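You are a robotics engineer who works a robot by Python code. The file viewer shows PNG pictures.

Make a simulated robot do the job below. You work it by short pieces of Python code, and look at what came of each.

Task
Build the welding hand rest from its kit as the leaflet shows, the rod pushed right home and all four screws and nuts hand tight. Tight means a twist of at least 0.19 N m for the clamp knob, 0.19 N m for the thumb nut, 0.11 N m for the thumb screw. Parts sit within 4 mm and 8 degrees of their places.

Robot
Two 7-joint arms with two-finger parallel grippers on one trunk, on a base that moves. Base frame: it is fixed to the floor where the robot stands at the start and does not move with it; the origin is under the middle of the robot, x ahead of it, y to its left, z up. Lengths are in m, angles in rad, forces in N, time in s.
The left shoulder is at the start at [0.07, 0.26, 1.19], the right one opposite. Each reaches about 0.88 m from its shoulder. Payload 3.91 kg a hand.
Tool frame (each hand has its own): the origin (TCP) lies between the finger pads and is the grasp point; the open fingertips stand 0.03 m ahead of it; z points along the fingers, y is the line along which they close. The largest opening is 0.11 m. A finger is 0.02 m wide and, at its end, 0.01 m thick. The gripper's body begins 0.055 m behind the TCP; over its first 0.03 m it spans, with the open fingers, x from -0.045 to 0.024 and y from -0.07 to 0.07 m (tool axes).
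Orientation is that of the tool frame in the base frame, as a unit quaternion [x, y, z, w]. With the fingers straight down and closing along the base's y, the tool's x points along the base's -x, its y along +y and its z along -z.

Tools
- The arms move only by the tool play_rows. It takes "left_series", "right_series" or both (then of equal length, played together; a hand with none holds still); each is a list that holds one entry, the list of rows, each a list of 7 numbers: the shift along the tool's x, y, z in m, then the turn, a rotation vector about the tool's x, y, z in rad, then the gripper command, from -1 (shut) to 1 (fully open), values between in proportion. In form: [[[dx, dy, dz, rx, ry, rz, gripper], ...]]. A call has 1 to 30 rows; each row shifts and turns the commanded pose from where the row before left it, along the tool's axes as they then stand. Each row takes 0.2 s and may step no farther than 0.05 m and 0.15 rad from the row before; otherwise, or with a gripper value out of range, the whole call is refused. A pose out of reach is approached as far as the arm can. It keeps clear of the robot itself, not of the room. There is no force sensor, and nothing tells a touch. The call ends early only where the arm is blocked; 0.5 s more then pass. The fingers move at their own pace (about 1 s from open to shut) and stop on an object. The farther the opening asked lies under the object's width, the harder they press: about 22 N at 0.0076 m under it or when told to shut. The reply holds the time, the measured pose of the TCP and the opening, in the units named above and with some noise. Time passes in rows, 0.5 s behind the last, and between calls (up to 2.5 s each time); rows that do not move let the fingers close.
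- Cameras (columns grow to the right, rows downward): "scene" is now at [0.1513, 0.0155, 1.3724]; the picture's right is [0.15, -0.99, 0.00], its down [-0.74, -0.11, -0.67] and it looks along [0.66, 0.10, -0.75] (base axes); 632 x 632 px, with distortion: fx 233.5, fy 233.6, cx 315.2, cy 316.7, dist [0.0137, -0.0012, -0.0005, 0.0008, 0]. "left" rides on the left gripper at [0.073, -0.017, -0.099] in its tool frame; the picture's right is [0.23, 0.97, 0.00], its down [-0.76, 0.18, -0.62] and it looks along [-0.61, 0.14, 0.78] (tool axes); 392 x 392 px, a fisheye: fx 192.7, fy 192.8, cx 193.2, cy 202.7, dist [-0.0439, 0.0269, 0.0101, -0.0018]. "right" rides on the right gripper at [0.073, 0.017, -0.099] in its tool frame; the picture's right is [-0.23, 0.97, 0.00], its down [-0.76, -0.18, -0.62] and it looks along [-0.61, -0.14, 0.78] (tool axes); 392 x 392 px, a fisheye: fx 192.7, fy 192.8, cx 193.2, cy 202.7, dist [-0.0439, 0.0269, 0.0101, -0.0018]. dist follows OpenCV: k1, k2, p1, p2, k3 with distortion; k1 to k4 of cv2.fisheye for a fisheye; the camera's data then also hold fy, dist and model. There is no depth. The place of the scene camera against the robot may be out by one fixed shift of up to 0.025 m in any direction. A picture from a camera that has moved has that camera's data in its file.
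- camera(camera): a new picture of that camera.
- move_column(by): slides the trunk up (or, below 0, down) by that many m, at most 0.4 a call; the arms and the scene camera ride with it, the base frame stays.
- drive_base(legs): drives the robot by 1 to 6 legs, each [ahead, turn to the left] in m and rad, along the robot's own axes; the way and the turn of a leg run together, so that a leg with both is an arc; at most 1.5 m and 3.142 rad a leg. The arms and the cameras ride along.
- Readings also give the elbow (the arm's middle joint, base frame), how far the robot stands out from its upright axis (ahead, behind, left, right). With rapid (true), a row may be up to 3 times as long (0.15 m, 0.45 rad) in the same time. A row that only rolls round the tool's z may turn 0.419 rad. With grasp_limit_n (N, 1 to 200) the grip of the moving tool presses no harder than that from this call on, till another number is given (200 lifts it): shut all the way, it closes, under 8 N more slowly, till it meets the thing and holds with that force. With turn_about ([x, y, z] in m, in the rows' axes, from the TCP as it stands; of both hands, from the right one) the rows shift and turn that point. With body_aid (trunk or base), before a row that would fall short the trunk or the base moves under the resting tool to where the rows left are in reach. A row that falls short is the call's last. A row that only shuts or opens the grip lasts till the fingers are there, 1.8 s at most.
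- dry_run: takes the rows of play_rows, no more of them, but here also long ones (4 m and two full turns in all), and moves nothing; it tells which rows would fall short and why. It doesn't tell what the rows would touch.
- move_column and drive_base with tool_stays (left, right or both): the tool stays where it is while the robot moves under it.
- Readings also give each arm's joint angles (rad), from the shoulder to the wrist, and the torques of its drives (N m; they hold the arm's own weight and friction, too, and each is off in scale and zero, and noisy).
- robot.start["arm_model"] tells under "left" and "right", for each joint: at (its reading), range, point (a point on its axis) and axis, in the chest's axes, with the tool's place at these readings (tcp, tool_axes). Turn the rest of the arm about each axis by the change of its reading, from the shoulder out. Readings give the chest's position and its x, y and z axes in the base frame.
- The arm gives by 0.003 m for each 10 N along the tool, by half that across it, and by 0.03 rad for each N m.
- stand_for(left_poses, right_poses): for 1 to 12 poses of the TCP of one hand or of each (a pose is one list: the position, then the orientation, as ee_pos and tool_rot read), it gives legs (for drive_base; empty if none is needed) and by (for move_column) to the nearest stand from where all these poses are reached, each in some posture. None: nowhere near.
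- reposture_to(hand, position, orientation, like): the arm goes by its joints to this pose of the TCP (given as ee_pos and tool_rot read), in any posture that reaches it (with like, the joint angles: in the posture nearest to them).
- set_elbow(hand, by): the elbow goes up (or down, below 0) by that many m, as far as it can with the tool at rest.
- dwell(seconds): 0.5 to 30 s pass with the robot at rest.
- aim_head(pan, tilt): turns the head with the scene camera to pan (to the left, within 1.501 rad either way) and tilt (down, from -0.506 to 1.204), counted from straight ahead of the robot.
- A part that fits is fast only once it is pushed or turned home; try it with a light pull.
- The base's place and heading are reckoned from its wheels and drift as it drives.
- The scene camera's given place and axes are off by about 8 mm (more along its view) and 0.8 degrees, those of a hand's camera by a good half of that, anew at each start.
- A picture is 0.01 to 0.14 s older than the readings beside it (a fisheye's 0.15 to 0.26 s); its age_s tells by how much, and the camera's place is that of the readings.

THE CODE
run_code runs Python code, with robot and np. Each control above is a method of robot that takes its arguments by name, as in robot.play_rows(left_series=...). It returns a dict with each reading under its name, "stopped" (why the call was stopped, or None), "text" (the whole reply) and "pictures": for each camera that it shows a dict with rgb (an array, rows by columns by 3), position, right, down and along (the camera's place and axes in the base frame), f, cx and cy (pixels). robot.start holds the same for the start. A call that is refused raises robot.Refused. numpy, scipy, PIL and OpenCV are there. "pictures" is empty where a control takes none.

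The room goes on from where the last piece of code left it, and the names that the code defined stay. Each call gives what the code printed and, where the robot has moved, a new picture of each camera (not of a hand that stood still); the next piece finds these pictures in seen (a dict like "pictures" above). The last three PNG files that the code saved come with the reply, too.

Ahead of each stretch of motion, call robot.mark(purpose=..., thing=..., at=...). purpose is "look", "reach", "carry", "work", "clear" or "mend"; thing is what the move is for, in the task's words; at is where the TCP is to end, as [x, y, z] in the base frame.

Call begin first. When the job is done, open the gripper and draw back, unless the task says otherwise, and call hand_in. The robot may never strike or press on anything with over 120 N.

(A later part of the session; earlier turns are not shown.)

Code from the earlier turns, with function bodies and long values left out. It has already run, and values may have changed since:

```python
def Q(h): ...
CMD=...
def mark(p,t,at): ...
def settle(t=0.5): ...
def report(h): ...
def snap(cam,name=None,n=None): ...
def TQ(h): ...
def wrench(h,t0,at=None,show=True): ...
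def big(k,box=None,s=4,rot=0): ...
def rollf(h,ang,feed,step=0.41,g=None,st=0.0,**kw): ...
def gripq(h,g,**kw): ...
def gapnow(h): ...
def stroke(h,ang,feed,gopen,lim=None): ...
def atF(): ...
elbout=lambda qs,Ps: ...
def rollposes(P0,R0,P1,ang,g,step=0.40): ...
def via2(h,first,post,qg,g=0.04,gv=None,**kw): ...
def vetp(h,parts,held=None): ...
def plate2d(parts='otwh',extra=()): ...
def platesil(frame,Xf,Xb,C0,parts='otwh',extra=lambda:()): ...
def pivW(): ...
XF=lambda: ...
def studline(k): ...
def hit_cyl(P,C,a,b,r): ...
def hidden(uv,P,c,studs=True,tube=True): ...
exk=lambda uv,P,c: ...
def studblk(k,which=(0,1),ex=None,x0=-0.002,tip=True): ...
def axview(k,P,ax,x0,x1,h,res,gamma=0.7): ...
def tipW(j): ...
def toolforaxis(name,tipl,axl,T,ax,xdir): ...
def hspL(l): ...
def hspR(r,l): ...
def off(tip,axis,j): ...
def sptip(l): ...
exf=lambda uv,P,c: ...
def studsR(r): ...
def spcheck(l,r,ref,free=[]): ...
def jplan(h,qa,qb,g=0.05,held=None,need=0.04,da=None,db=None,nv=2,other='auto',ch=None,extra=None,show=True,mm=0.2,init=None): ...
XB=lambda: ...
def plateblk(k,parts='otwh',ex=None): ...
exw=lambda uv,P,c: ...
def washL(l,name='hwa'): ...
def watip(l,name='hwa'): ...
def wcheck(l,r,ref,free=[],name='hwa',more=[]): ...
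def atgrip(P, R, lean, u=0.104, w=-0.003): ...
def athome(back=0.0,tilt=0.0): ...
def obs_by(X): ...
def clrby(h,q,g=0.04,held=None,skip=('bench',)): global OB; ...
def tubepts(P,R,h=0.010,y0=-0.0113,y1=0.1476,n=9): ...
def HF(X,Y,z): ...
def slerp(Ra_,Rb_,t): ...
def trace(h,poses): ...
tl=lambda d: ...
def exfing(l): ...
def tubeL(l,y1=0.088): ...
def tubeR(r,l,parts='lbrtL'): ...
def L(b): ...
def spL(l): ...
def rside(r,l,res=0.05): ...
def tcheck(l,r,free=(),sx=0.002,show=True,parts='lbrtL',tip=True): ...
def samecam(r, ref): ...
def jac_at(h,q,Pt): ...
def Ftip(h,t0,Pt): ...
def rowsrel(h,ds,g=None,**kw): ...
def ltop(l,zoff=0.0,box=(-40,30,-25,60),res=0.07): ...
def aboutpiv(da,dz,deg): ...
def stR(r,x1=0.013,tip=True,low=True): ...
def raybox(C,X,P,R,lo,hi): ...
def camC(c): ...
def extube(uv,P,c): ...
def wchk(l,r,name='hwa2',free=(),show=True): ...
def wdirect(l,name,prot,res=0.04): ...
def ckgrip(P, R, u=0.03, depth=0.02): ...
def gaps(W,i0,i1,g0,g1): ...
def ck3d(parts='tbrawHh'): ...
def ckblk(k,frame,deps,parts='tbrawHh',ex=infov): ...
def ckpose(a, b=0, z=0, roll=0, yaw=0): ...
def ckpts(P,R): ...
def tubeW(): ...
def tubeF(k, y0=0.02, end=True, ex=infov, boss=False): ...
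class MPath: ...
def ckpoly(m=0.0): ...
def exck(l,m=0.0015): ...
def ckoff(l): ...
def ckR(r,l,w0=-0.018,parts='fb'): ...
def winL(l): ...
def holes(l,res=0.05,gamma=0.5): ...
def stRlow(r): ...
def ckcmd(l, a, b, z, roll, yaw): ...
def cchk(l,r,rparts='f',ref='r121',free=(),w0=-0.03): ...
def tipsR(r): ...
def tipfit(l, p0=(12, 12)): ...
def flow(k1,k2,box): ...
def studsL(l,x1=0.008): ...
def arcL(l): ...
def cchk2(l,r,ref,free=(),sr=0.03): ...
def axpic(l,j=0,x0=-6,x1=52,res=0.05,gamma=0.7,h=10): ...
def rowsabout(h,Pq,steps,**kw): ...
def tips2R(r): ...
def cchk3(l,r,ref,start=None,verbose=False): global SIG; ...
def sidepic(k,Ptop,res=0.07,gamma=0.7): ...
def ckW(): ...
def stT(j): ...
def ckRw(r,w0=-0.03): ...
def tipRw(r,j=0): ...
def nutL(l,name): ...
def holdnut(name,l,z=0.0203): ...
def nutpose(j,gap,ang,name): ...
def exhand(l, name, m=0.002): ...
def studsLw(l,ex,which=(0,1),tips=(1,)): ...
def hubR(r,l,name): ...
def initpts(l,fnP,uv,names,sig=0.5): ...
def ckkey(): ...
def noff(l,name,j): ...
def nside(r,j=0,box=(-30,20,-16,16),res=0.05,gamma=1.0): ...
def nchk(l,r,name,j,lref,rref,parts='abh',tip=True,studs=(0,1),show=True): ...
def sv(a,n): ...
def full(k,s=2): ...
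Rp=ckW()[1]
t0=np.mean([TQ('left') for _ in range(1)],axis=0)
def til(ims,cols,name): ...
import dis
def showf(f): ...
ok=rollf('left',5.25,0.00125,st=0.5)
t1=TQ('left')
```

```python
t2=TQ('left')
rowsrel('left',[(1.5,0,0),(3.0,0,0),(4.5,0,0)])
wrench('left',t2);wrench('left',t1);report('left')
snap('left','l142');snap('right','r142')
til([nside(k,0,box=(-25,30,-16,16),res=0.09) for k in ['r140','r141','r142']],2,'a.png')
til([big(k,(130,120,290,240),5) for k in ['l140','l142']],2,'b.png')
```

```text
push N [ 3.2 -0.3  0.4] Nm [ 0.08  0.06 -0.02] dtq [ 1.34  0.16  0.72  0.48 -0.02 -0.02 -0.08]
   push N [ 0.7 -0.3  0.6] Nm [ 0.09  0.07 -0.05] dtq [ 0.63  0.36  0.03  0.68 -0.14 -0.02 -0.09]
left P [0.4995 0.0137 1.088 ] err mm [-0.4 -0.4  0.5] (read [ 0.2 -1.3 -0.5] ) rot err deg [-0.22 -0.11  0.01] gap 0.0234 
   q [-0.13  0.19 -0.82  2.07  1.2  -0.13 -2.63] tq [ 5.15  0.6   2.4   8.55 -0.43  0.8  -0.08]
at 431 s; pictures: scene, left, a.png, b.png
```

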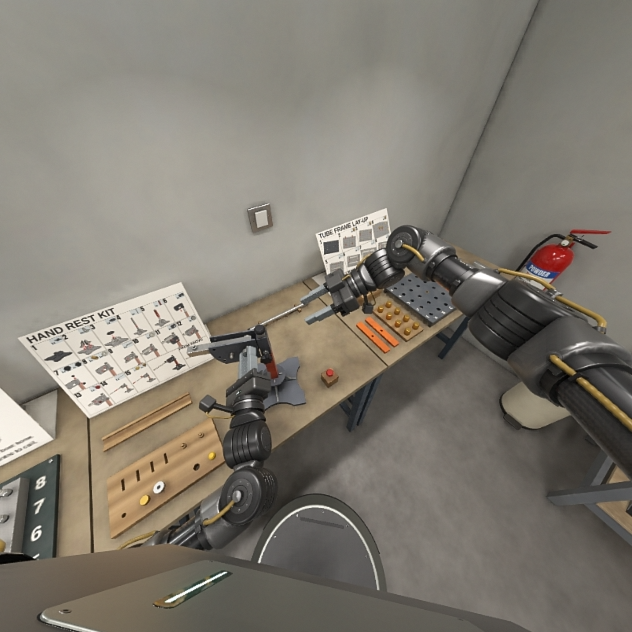

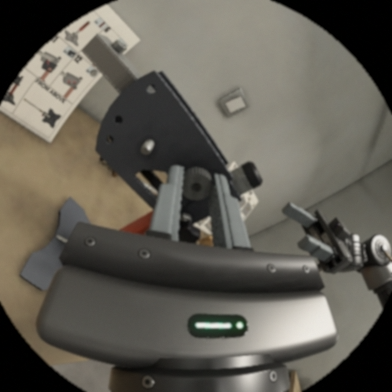

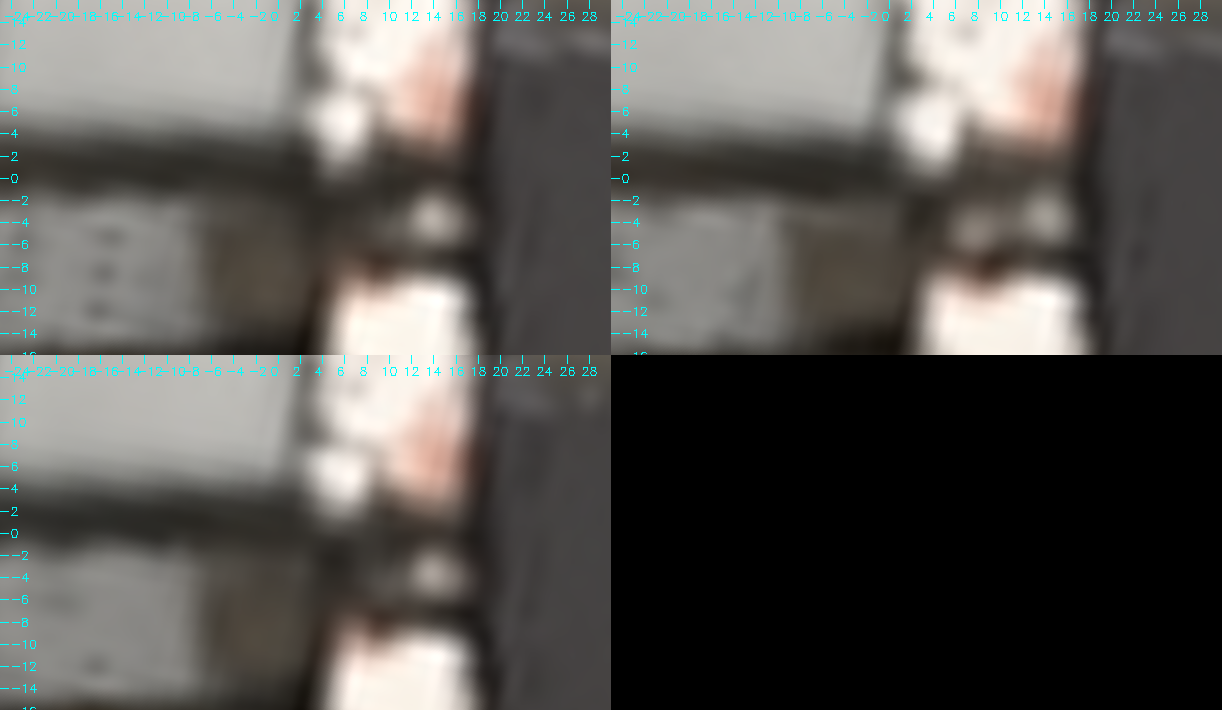

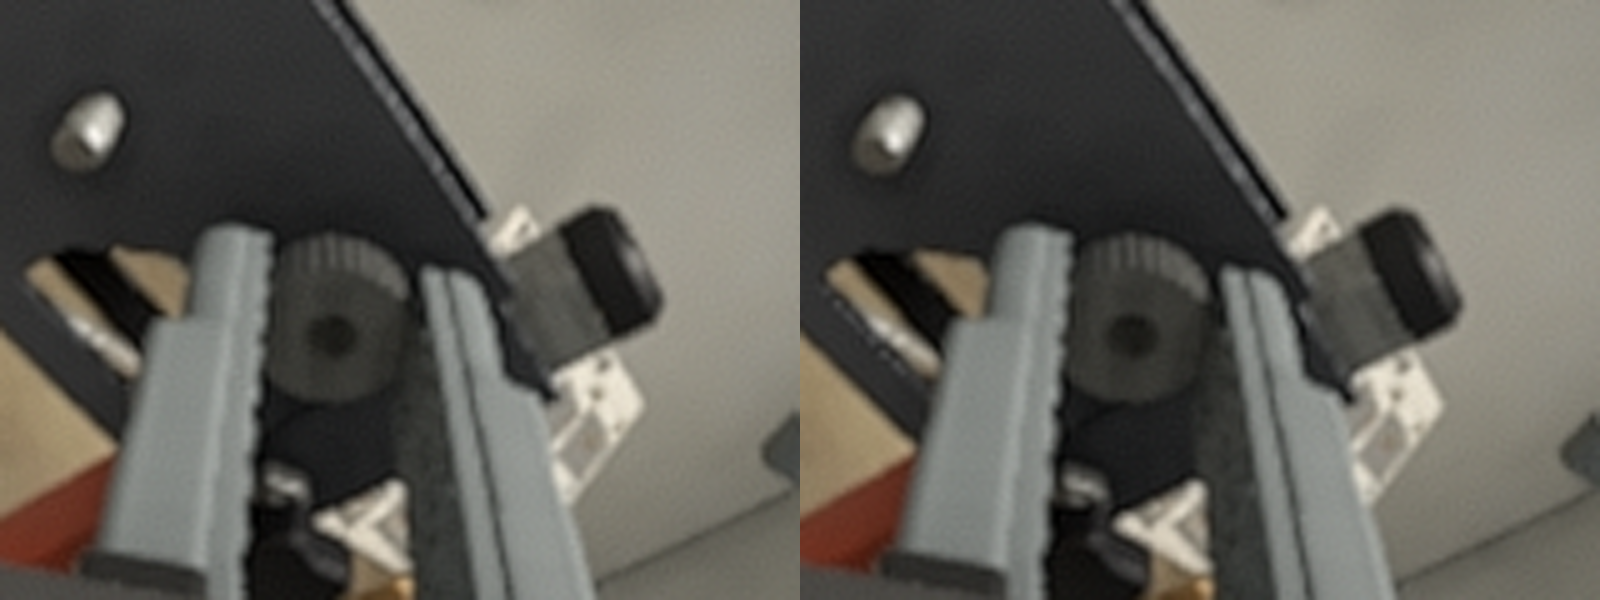

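```python
t3=TQ('left')
rowsrel('left',[(0.8,0,0),(1.5,0,0)])
wrench('left',t3);wrench('left',t2);report('left')
snap('left','l143');snap('right','r143')
til([nside(k,0,box=(-25,30,-16,16),res=0.09) for k in ['r140','r141','r142','r143']],2,'a.png')
til([big(k,(130,120,290,240),5) for k in ['l142','l143']],2,'b.png')
```

```text
push N [ 0.4 -0.5 -0.9] Nm [-0.09 -0.07  0.06] dtq [ 0.07 -0.19 -0.17 -0.9  -0.02 -0.07  0.09]
   push N [ 3.5 -0.8 -0.5] Nm [-0.01 -0.01  0.04] dtq [ 1.41 -0.03  0.55 -0.42 -0.04 -0.09  0.01]
left P [0.5024 0.0135 1.0896] err mm [ 1.  -0.5  2.1] (read [ 0.7 -2.2 -1.3] ) rot err deg [-0.24 -0.13  0.  ] gap 0.0234 
   q [-0.13  0.19 -0.82  2.07  1.2  -0.13 -2.62] tq [ 5.22  0.41  2.23  7.65 -0.45  0.73  0.01]
at 432 s; pictures: scene, a.png, b.png
```

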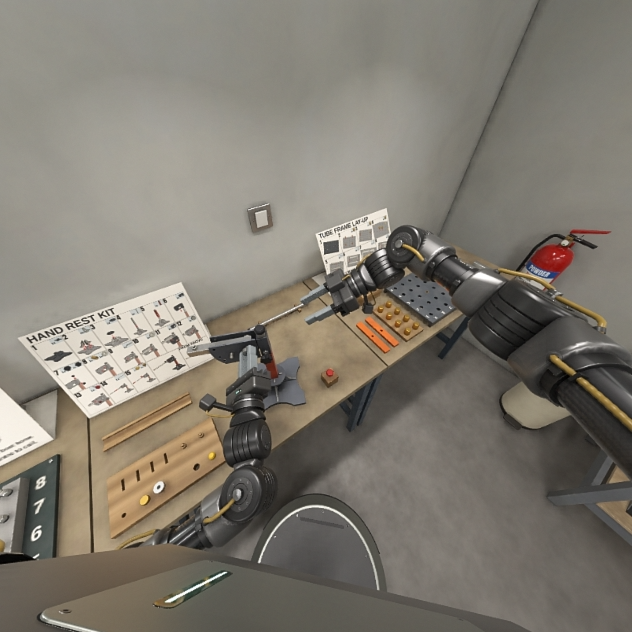

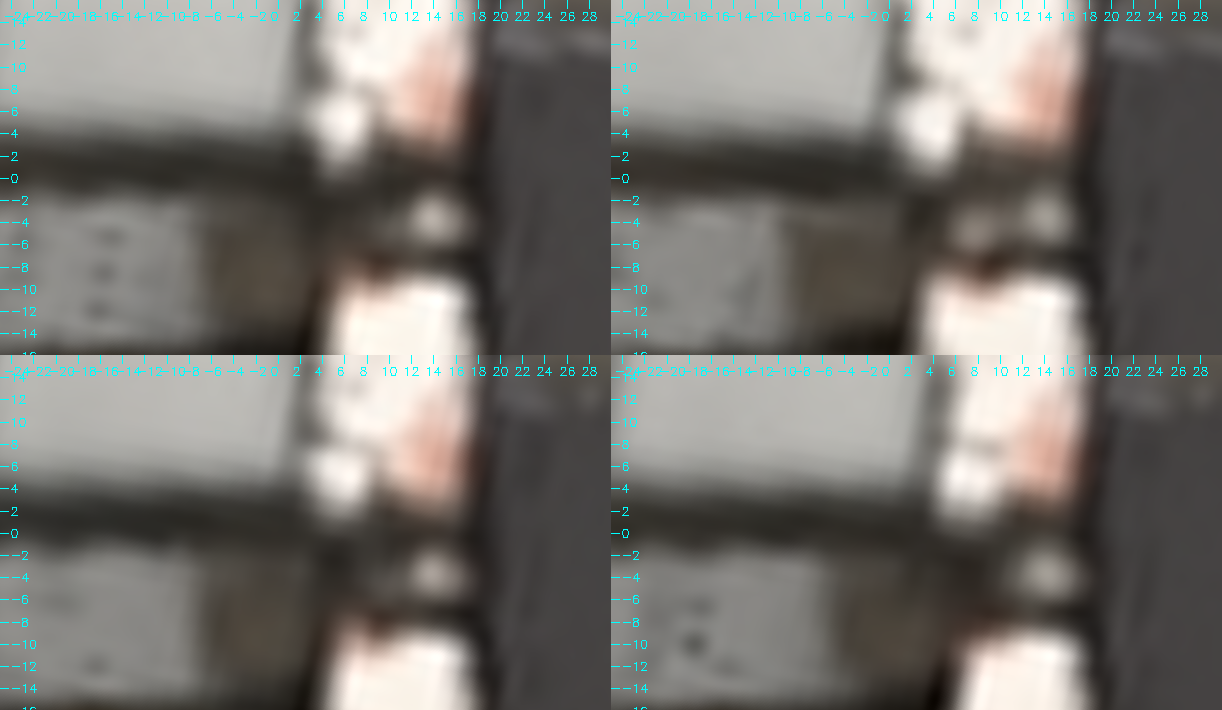

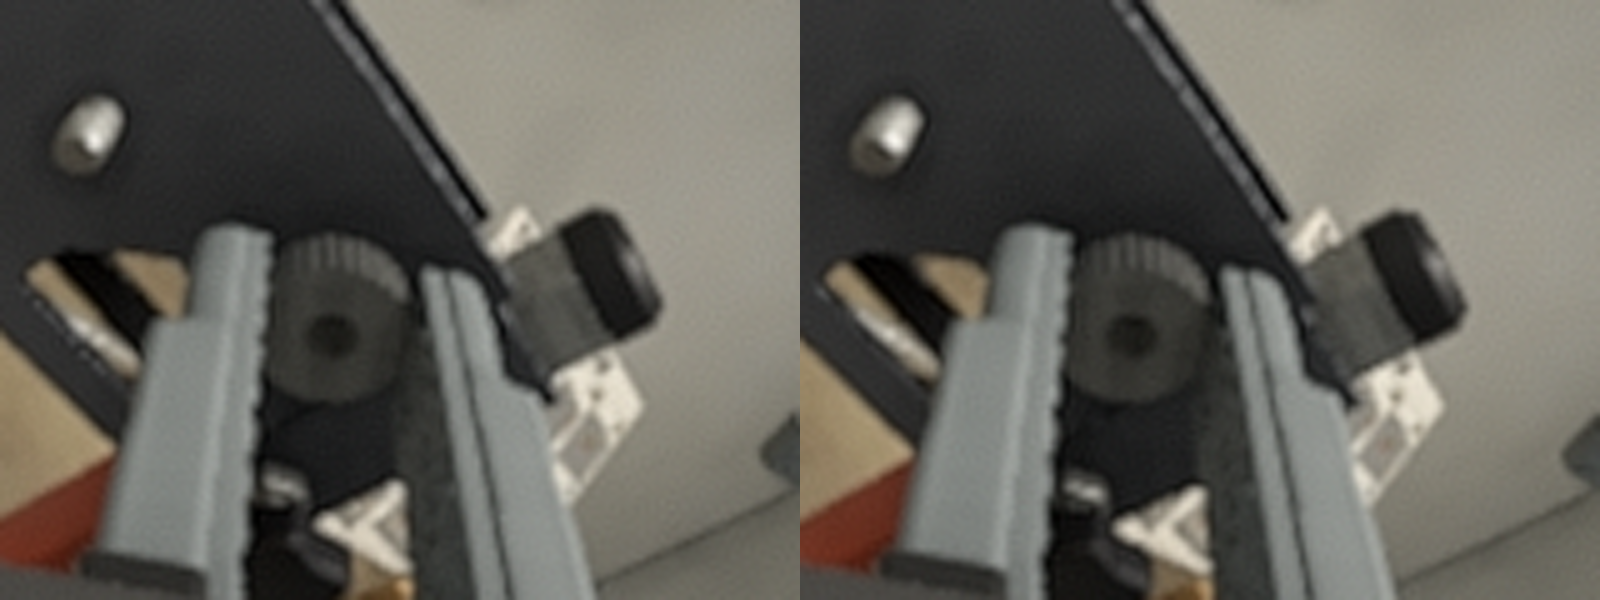

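```python
t4=TQ('left')
rowsrel('left',[(1.0,0,0),(2.0,0,0),(3.0,0,0)])
wrench('left',t4);wrench('left',t3);report('left')
snap('left','l144');snap('right','r144')
til([nside(k,0,box=(-25,30,-16,16),res=0.09) for k in ['r142','r143','r144']],2,'a.png')
til([big(k,(130,120,290,240),5) for k in ['l143','l144']],2,'b.png')
```

```text
push N [5.7 0.2 0.8] Nm [0.01 0.   0.  ] dtq [ 1.66  0.32  1.74  0.16  0.17  0.18 -0.01]
   push N [ 6.  -0.3 -0.1] Nm [-0.08 -0.07  0.06] dtq [ 1.73  0.13  1.57 -0.74  0.15  0.11  0.08]
left P [0.5035 0.0125 1.0884] err mm [-0.9 -1.2  0.9] (read [-0.3 -1.4  0.2] ) rot err deg [-0.28 -0.01 -0.11] gap 0.0233 
   q [-0.12  0.2  -0.82  2.07  1.2  -0.14 -2.62] tq [ 6.88  0.73  3.97  7.81 -0.28  0.91  0.  ]
at 432 s; pictures: scene, a.png, b.png
```

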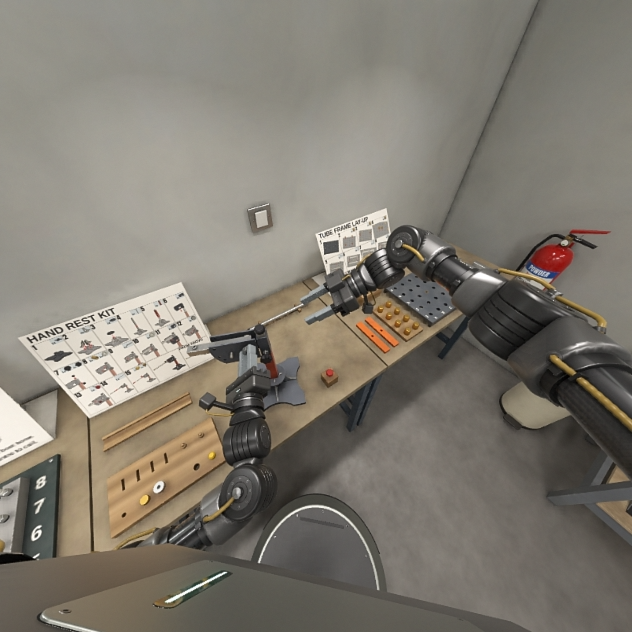

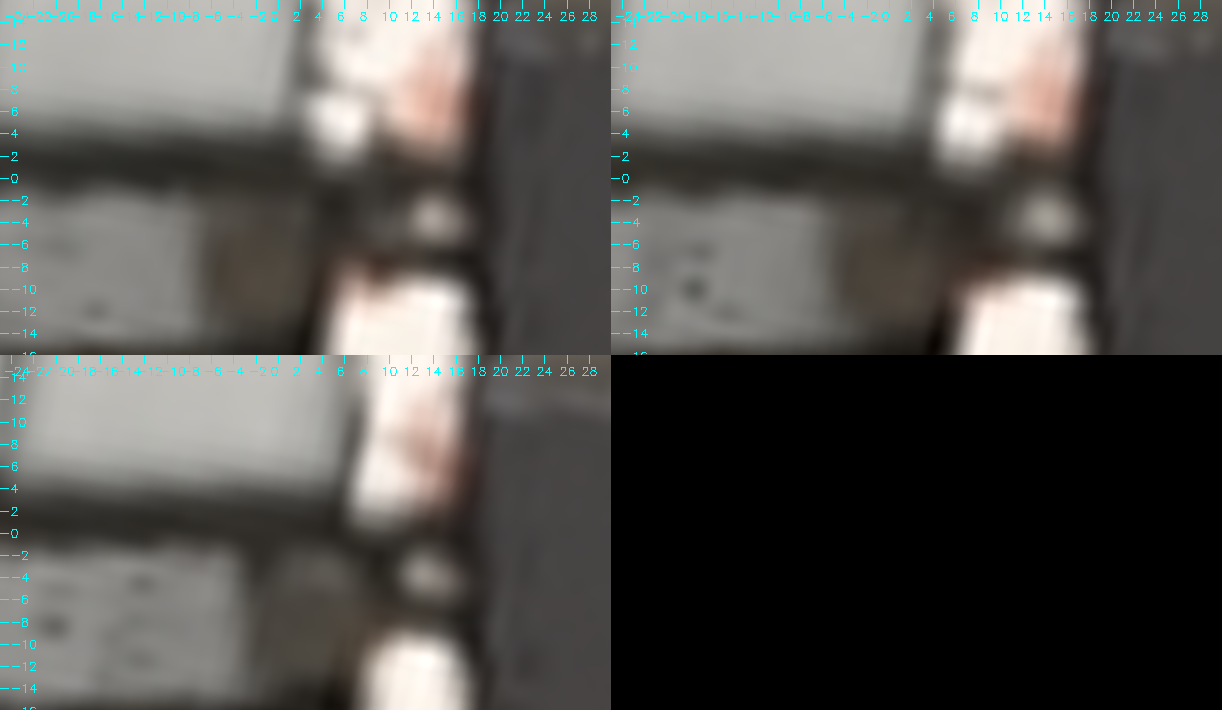

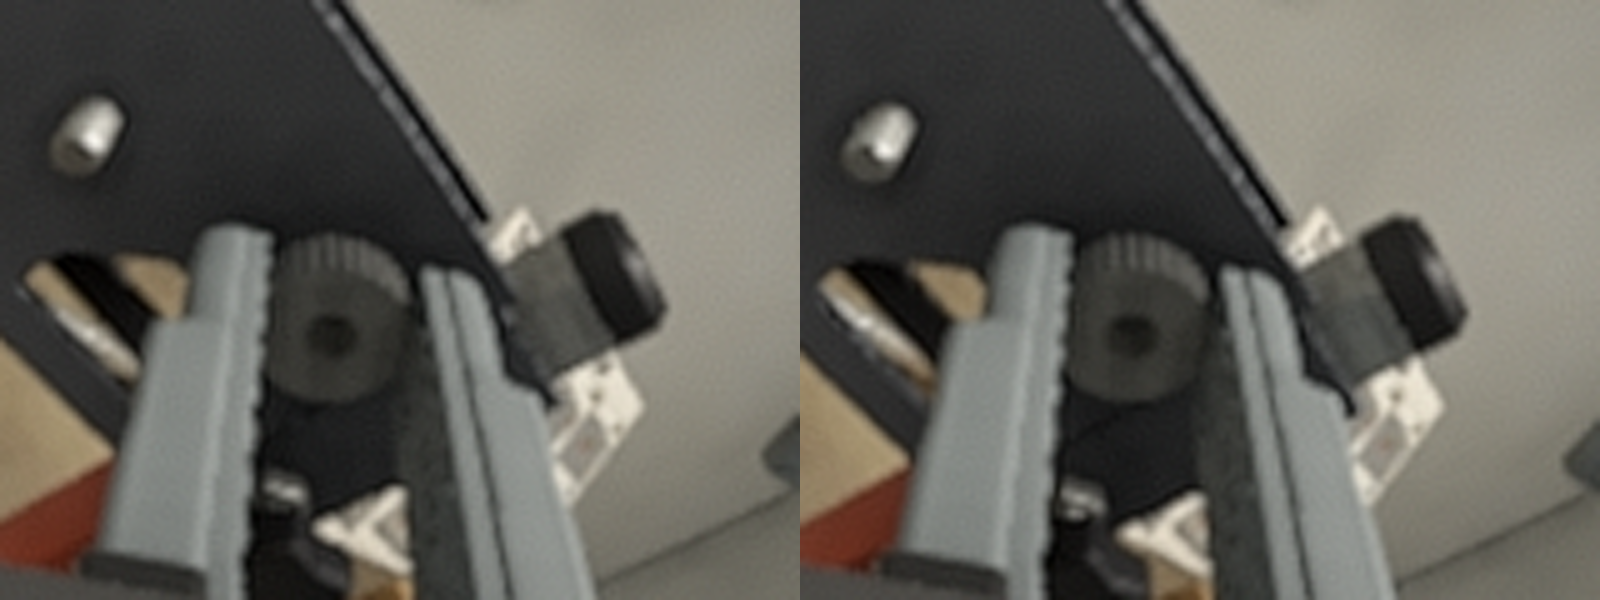

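```python
mark('work','thumb nut',CMD['left'][0]+0.0005*Rp[:,0])
ok=rollf('left',-5.25,0.0)
print(Q('left'),TQ('left'))
if ok: ok=rollf('left',5.25,0.0005,st=0.5)
print(ok);report('left');wrench('left',t4)
snap('left','l145');snap('right','r145')
til([nside(k,0,box=(-25,30,-16,16),res=0.09) for k in ['r144','r145']],2,'a.png')
til([big(k,(130,120,290,240),5) for k in ['l144','l145']],2,'b.png')
```

```text
[-0.269  0.009 -0.524  2.087  0.848 -0.093  2.569] [ 3.54 -1.42 -0.74  8.7  -0.63  0.76  0.09]
True
left P [0.5046 0.0114 1.0888] err mm [-0.2 -2.3  1.3] (read [ 1.4 -1.7  0. ] ) rot err deg [-0.2   0.07  0.24] gap 0.0235 
   q [-0.11  0.2  -0.83  2.07  1.22 -0.15 -2.62] tq [ 4.65 -0.07  1.95  7.85 -0.47  0.71  0.  ]
   push N [-1.5  0.1  0.1] Nm [ 0.01  0.02 -0.  ] dtq [-0.57 -0.48 -0.28  0.2  -0.02 -0.02 -0.01]
at 439 s; pictures: scene, a.png, b.png
```

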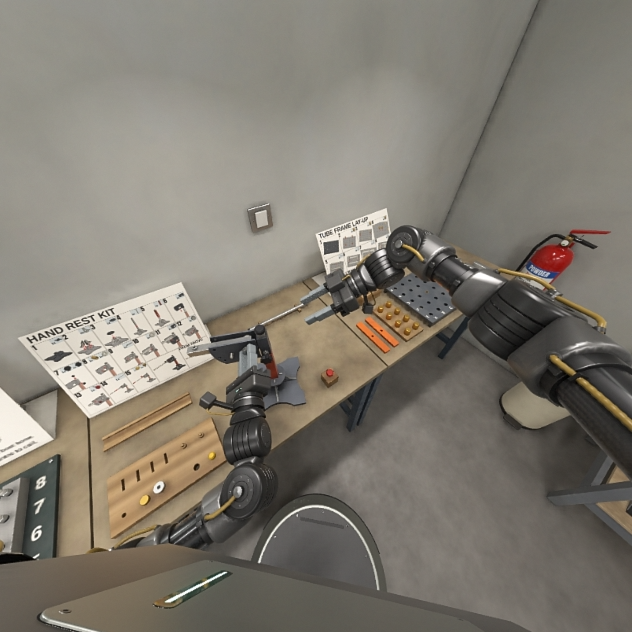

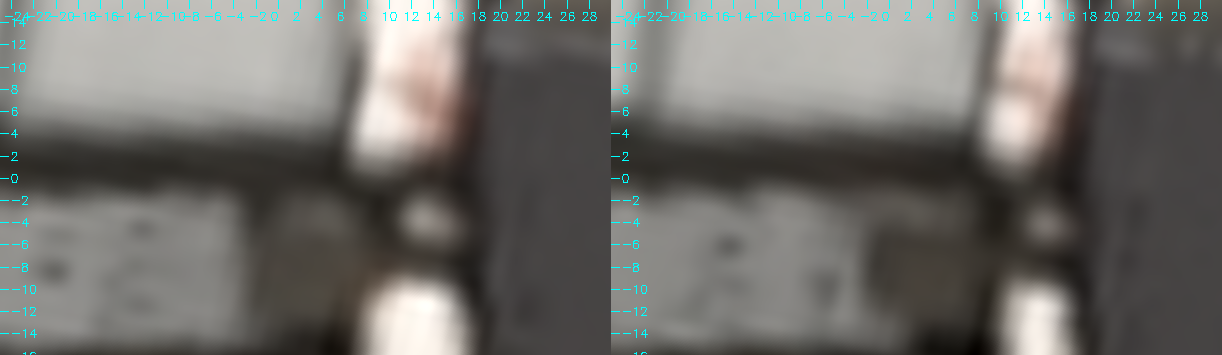

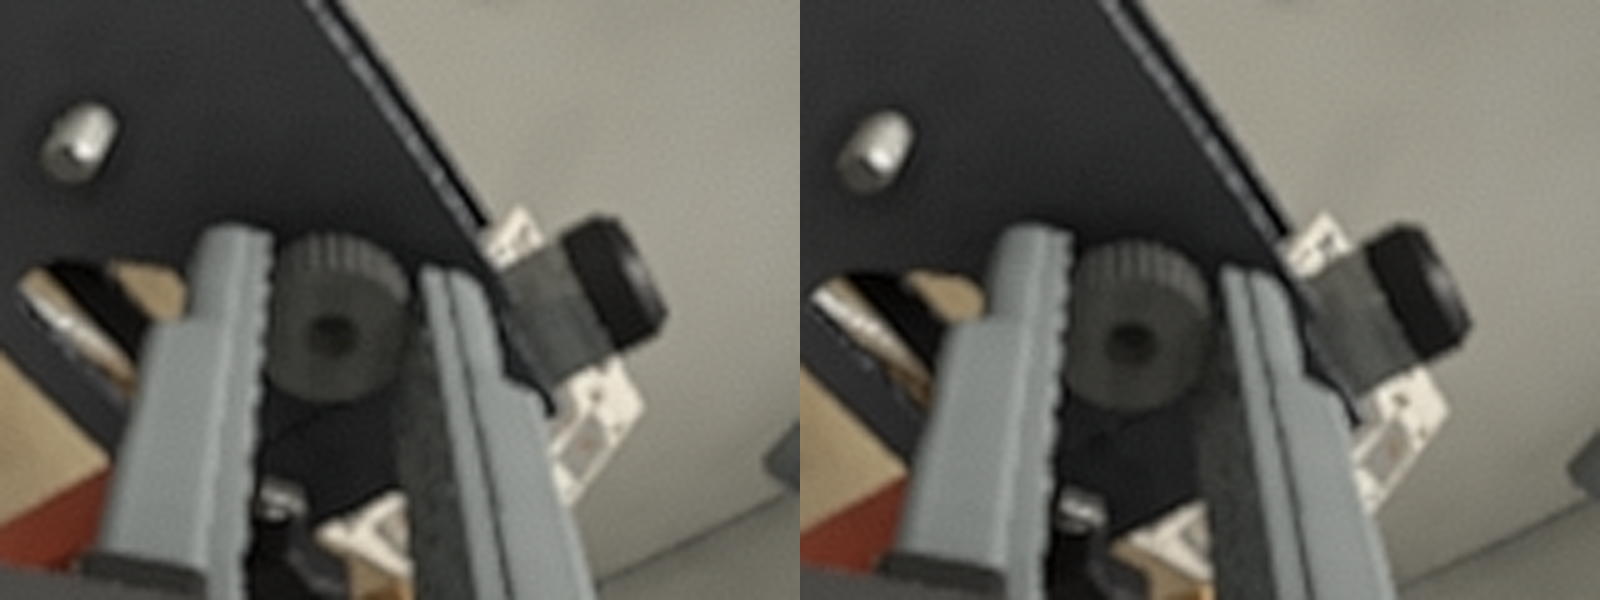

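```python
mark('work','thumb nut',CMD['left'][0]+0.0022*Rp[:,0])
ks=[]
for i in range(2):
    t=stroke('left',5.25,0.0011,0.033)
    k='r%d'%(146+i);snap('right',k);ks.append(k)
    if t is None or t<-0.15: break
settle();snap('left','l147')
report('left');wrench('left',t4)
til([nside(k,0,box=(-25,30,-16,16),res=0.09) for k in ['r145']+ks],2,'a.png')
til([big(k,(130,120,290,240),5) for k in ['l145','l147']],2,'b.png')
```

```text
stroke gap 0.0224 0.0221 tq7 -0.02 q7 -2.62 clock 446.8
stroke gap 0.0237 0.0237 tq7 -0.04 q7 -2.623 clock 454.5
left P [0.5073 0.0133 1.0875] err mm [ 0.3 -0.1  0. ] (read [ 0.6 -2.4  0.7] ) rot err deg [-0.16  0.   -0.12] gap 0.0233 
   q [-0.11  0.2  -0.82  2.07  1.21 -0.15 -2.62] tq [ 4.94  0.69  2.18  8.18 -0.46  0.74  0.05]
   push N [-0.6  0.3  0.4] Nm [-0.03  0.04 -0.05] dtq [-0.28  0.28 -0.05  0.53 -0.01  0.01  0.04]
at 455 s; pictures: scene, a.png, b.png
```

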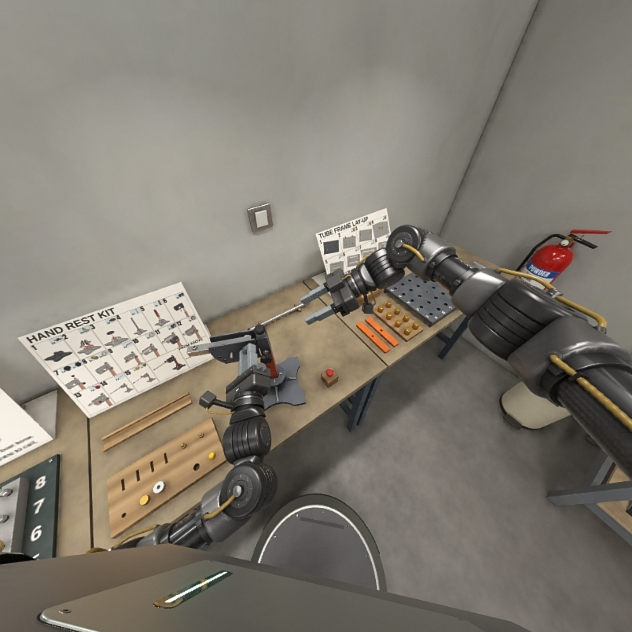

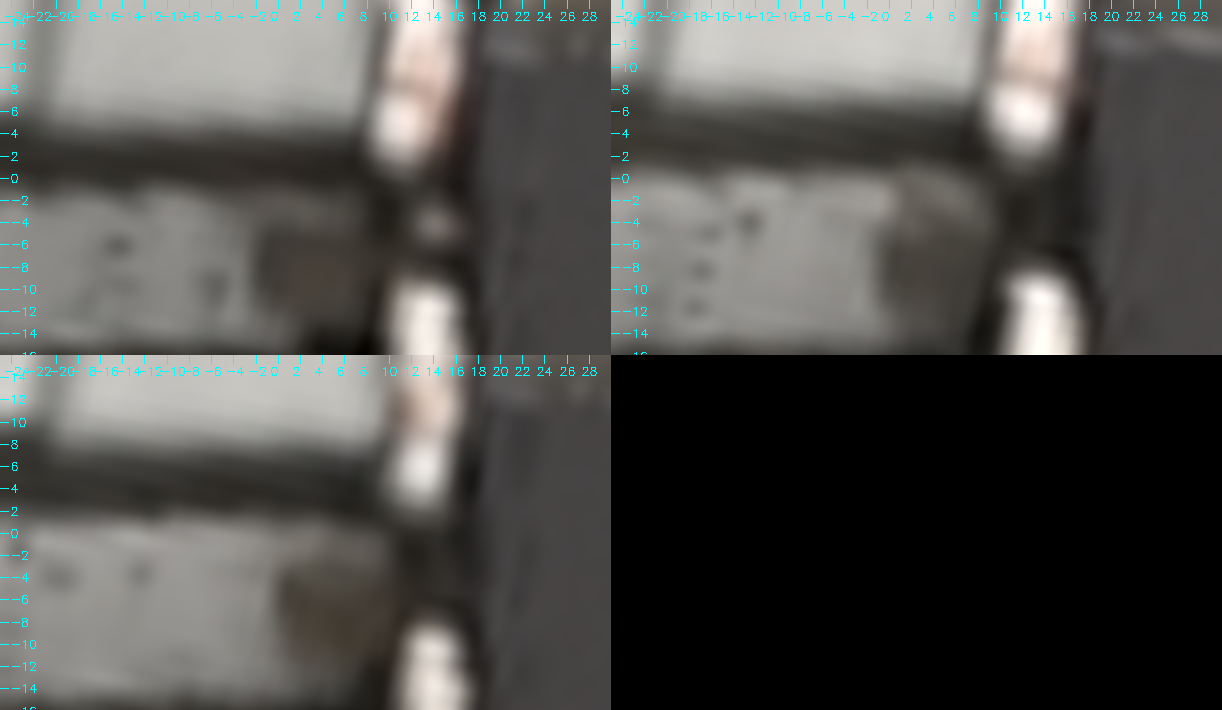

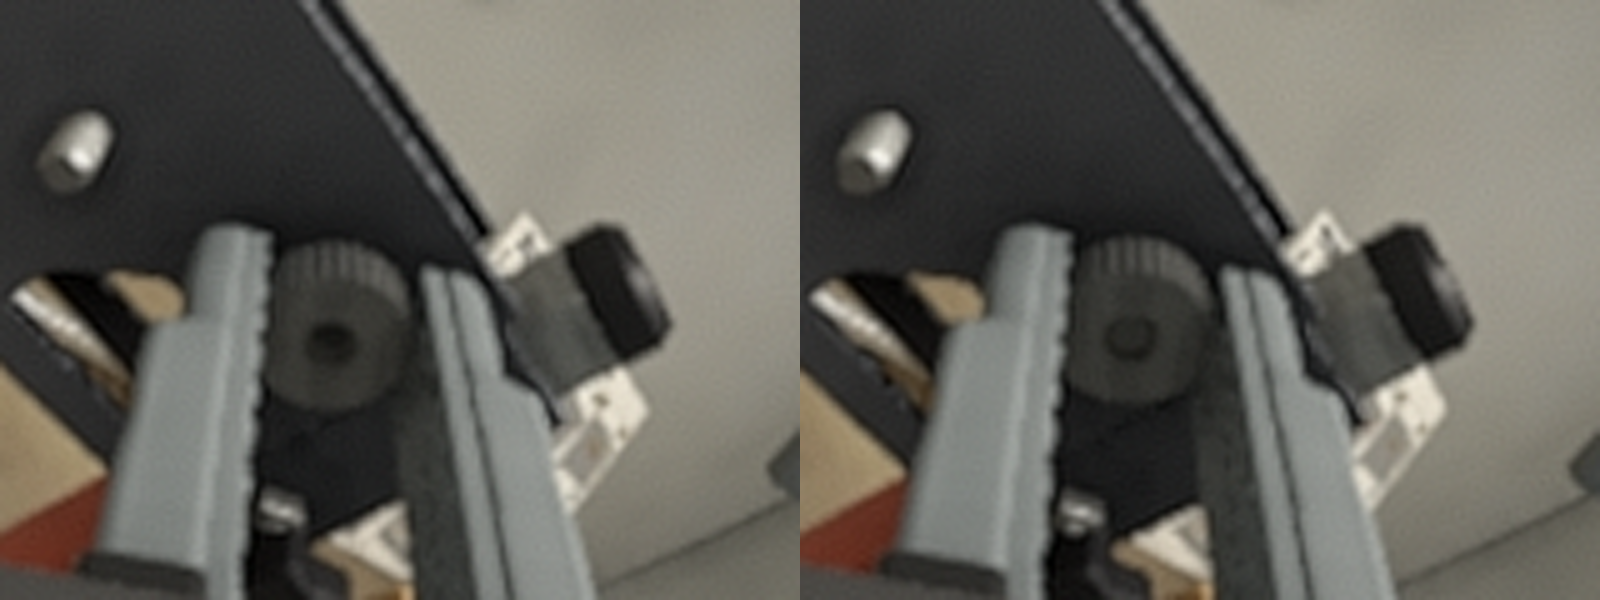

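```python
mark('work','thumb nut',CMD['left'][0]+0.0025*Rp[:,0])
ks=[]
for i in range(3):
    t=stroke('left',5.25,0.0009,0.033)
    k='r%d'%(148+i);snap('right',k);ks.append(k)
    if t is None or t<-0.15: break
settle();snap('left','l150')
report('left');wrench('left',t4)
til([nside(k,0,box=(-25,30,-16,16),res=0.09) for k in ['r147']+ks],2,'a.png')
til([big(k,(130,120,290,240),5) for k in ['l147','l150']],2,'b.png')
```

```text
stroke gap 0.0238 0.0238 tq7 -0.02 q7 -2.615 clock 462.5
stroke gap 0.0225 0.0223 tq7 -0.2 q7 -2.618 clock 470.3
left P [0.5093 0.0115 1.088 ] err mm [ 0.5 -1.7  0.5] (read [ 2.  -2.  -1.2] ) rot err deg [ 0.01  0.26 -0.05] gap 0.0223 
   q [-0.1   0.2  -0.82  2.06  1.21 -0.16 -2.62] tq [ 6.81  0.23  2.55  9.39 -0.58  1.28 -0.11]
   push N [-0.1  0.4  3.6] Nm [ 0.12  0.08 -0.02] dtq [ 1.59 -0.18  0.32  1.74 -0.13  0.55 -0.12]
at 471 s; pictures: scene, left, a.png, b.png
```

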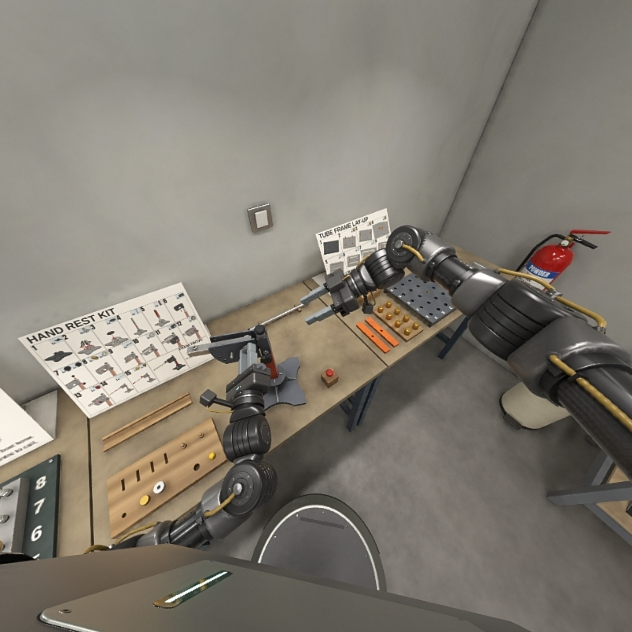

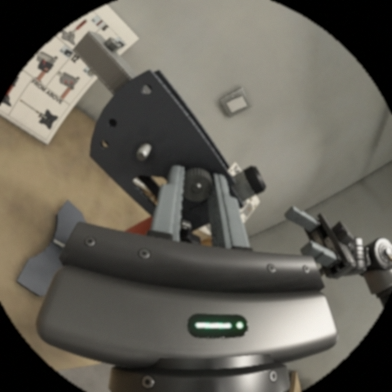

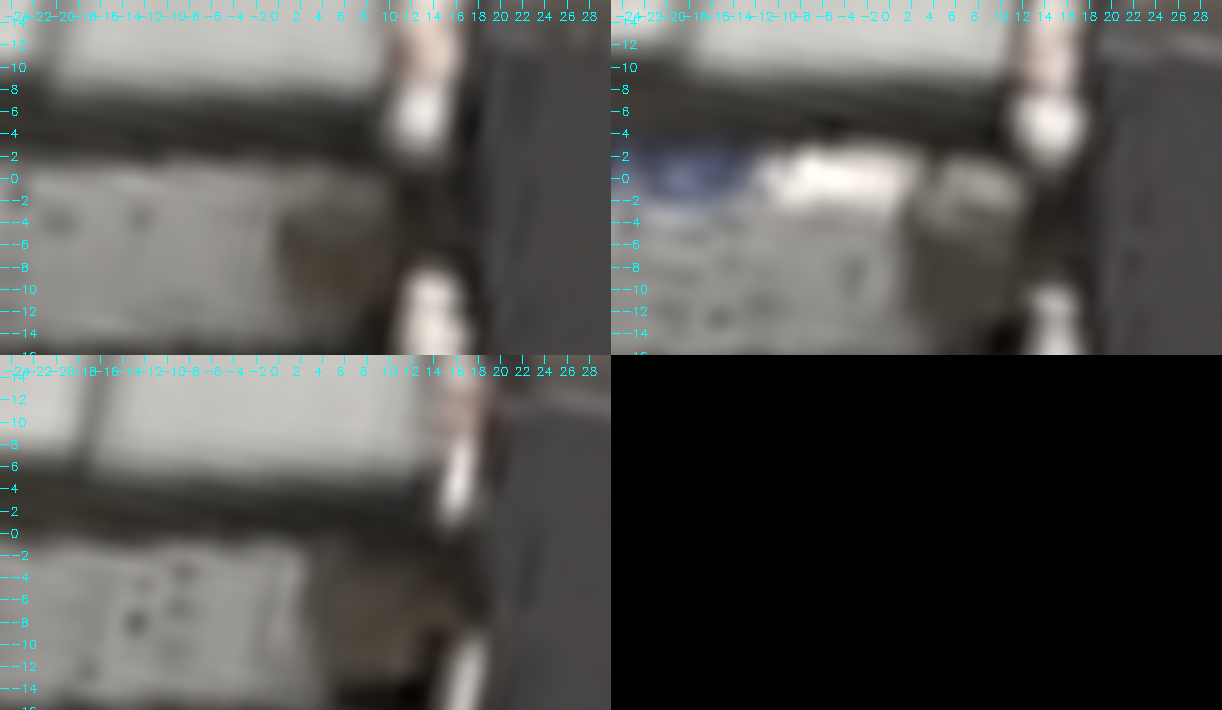

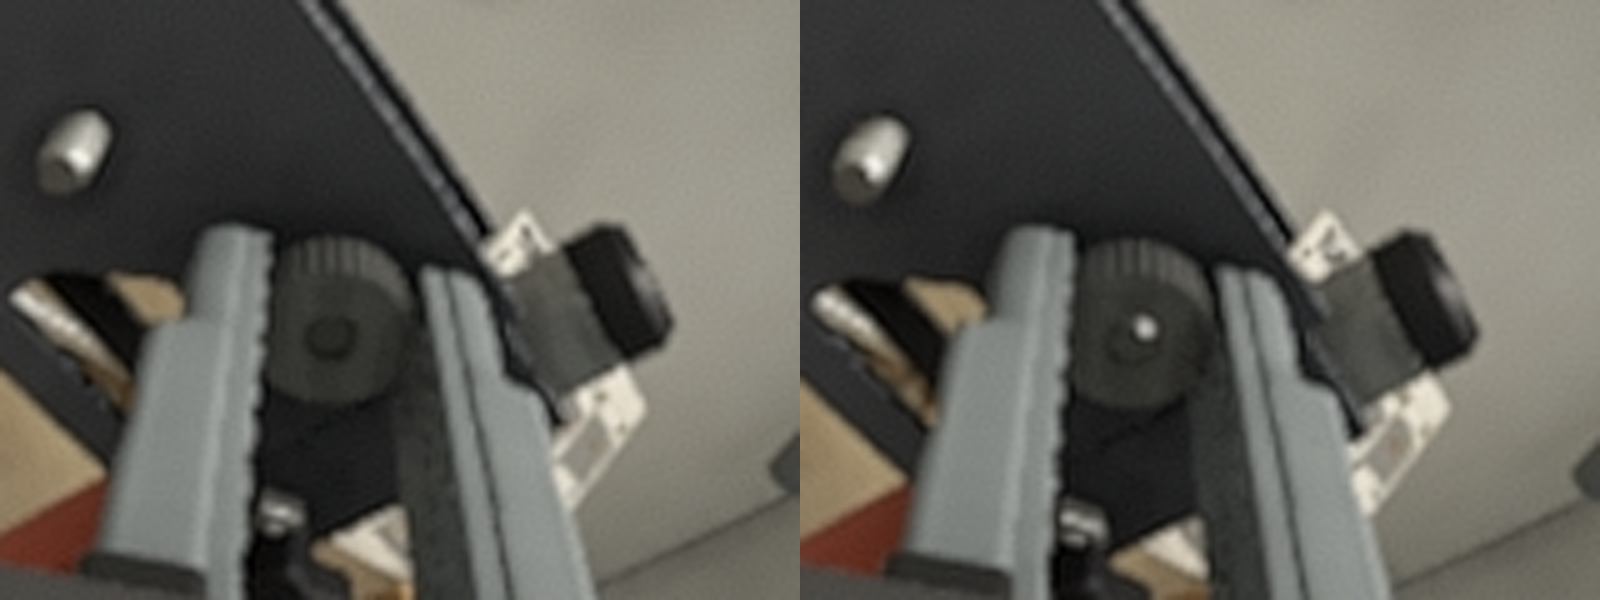

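```python
mark('work','thumb nut',CMD['left'][0])
gripq('left',0.033)
z0=[TQ('left')[6]]
rollf('left',-2.05,0.0)
z0.append(TQ('left')[6])
gripq('left',0.0);print('zero',z0,TQ('left')[6],gapnow('left'))
for i in range(4):
    rollf('left',0.4,0.0,step=0.2)
    print(i,Q('left')[6],TQ('left')[6],gapnow('left')[0])
snap('left','l151')
til([big(k,(130,120,290,240),5) for k in ['l150','l151']],2,'b.png')
```

```text
zero [np.float64(-0.01), np.float64(-0.06)] -0.02 [0.0238]
0 -0.984 0.06 0.0227
1 -1.368 -0.25 0.0221
2 -1.773 -0.32 0.0221
3 -2.161 -0.29 0.0224
at 477 s; pictures: scene, left, b.png
```

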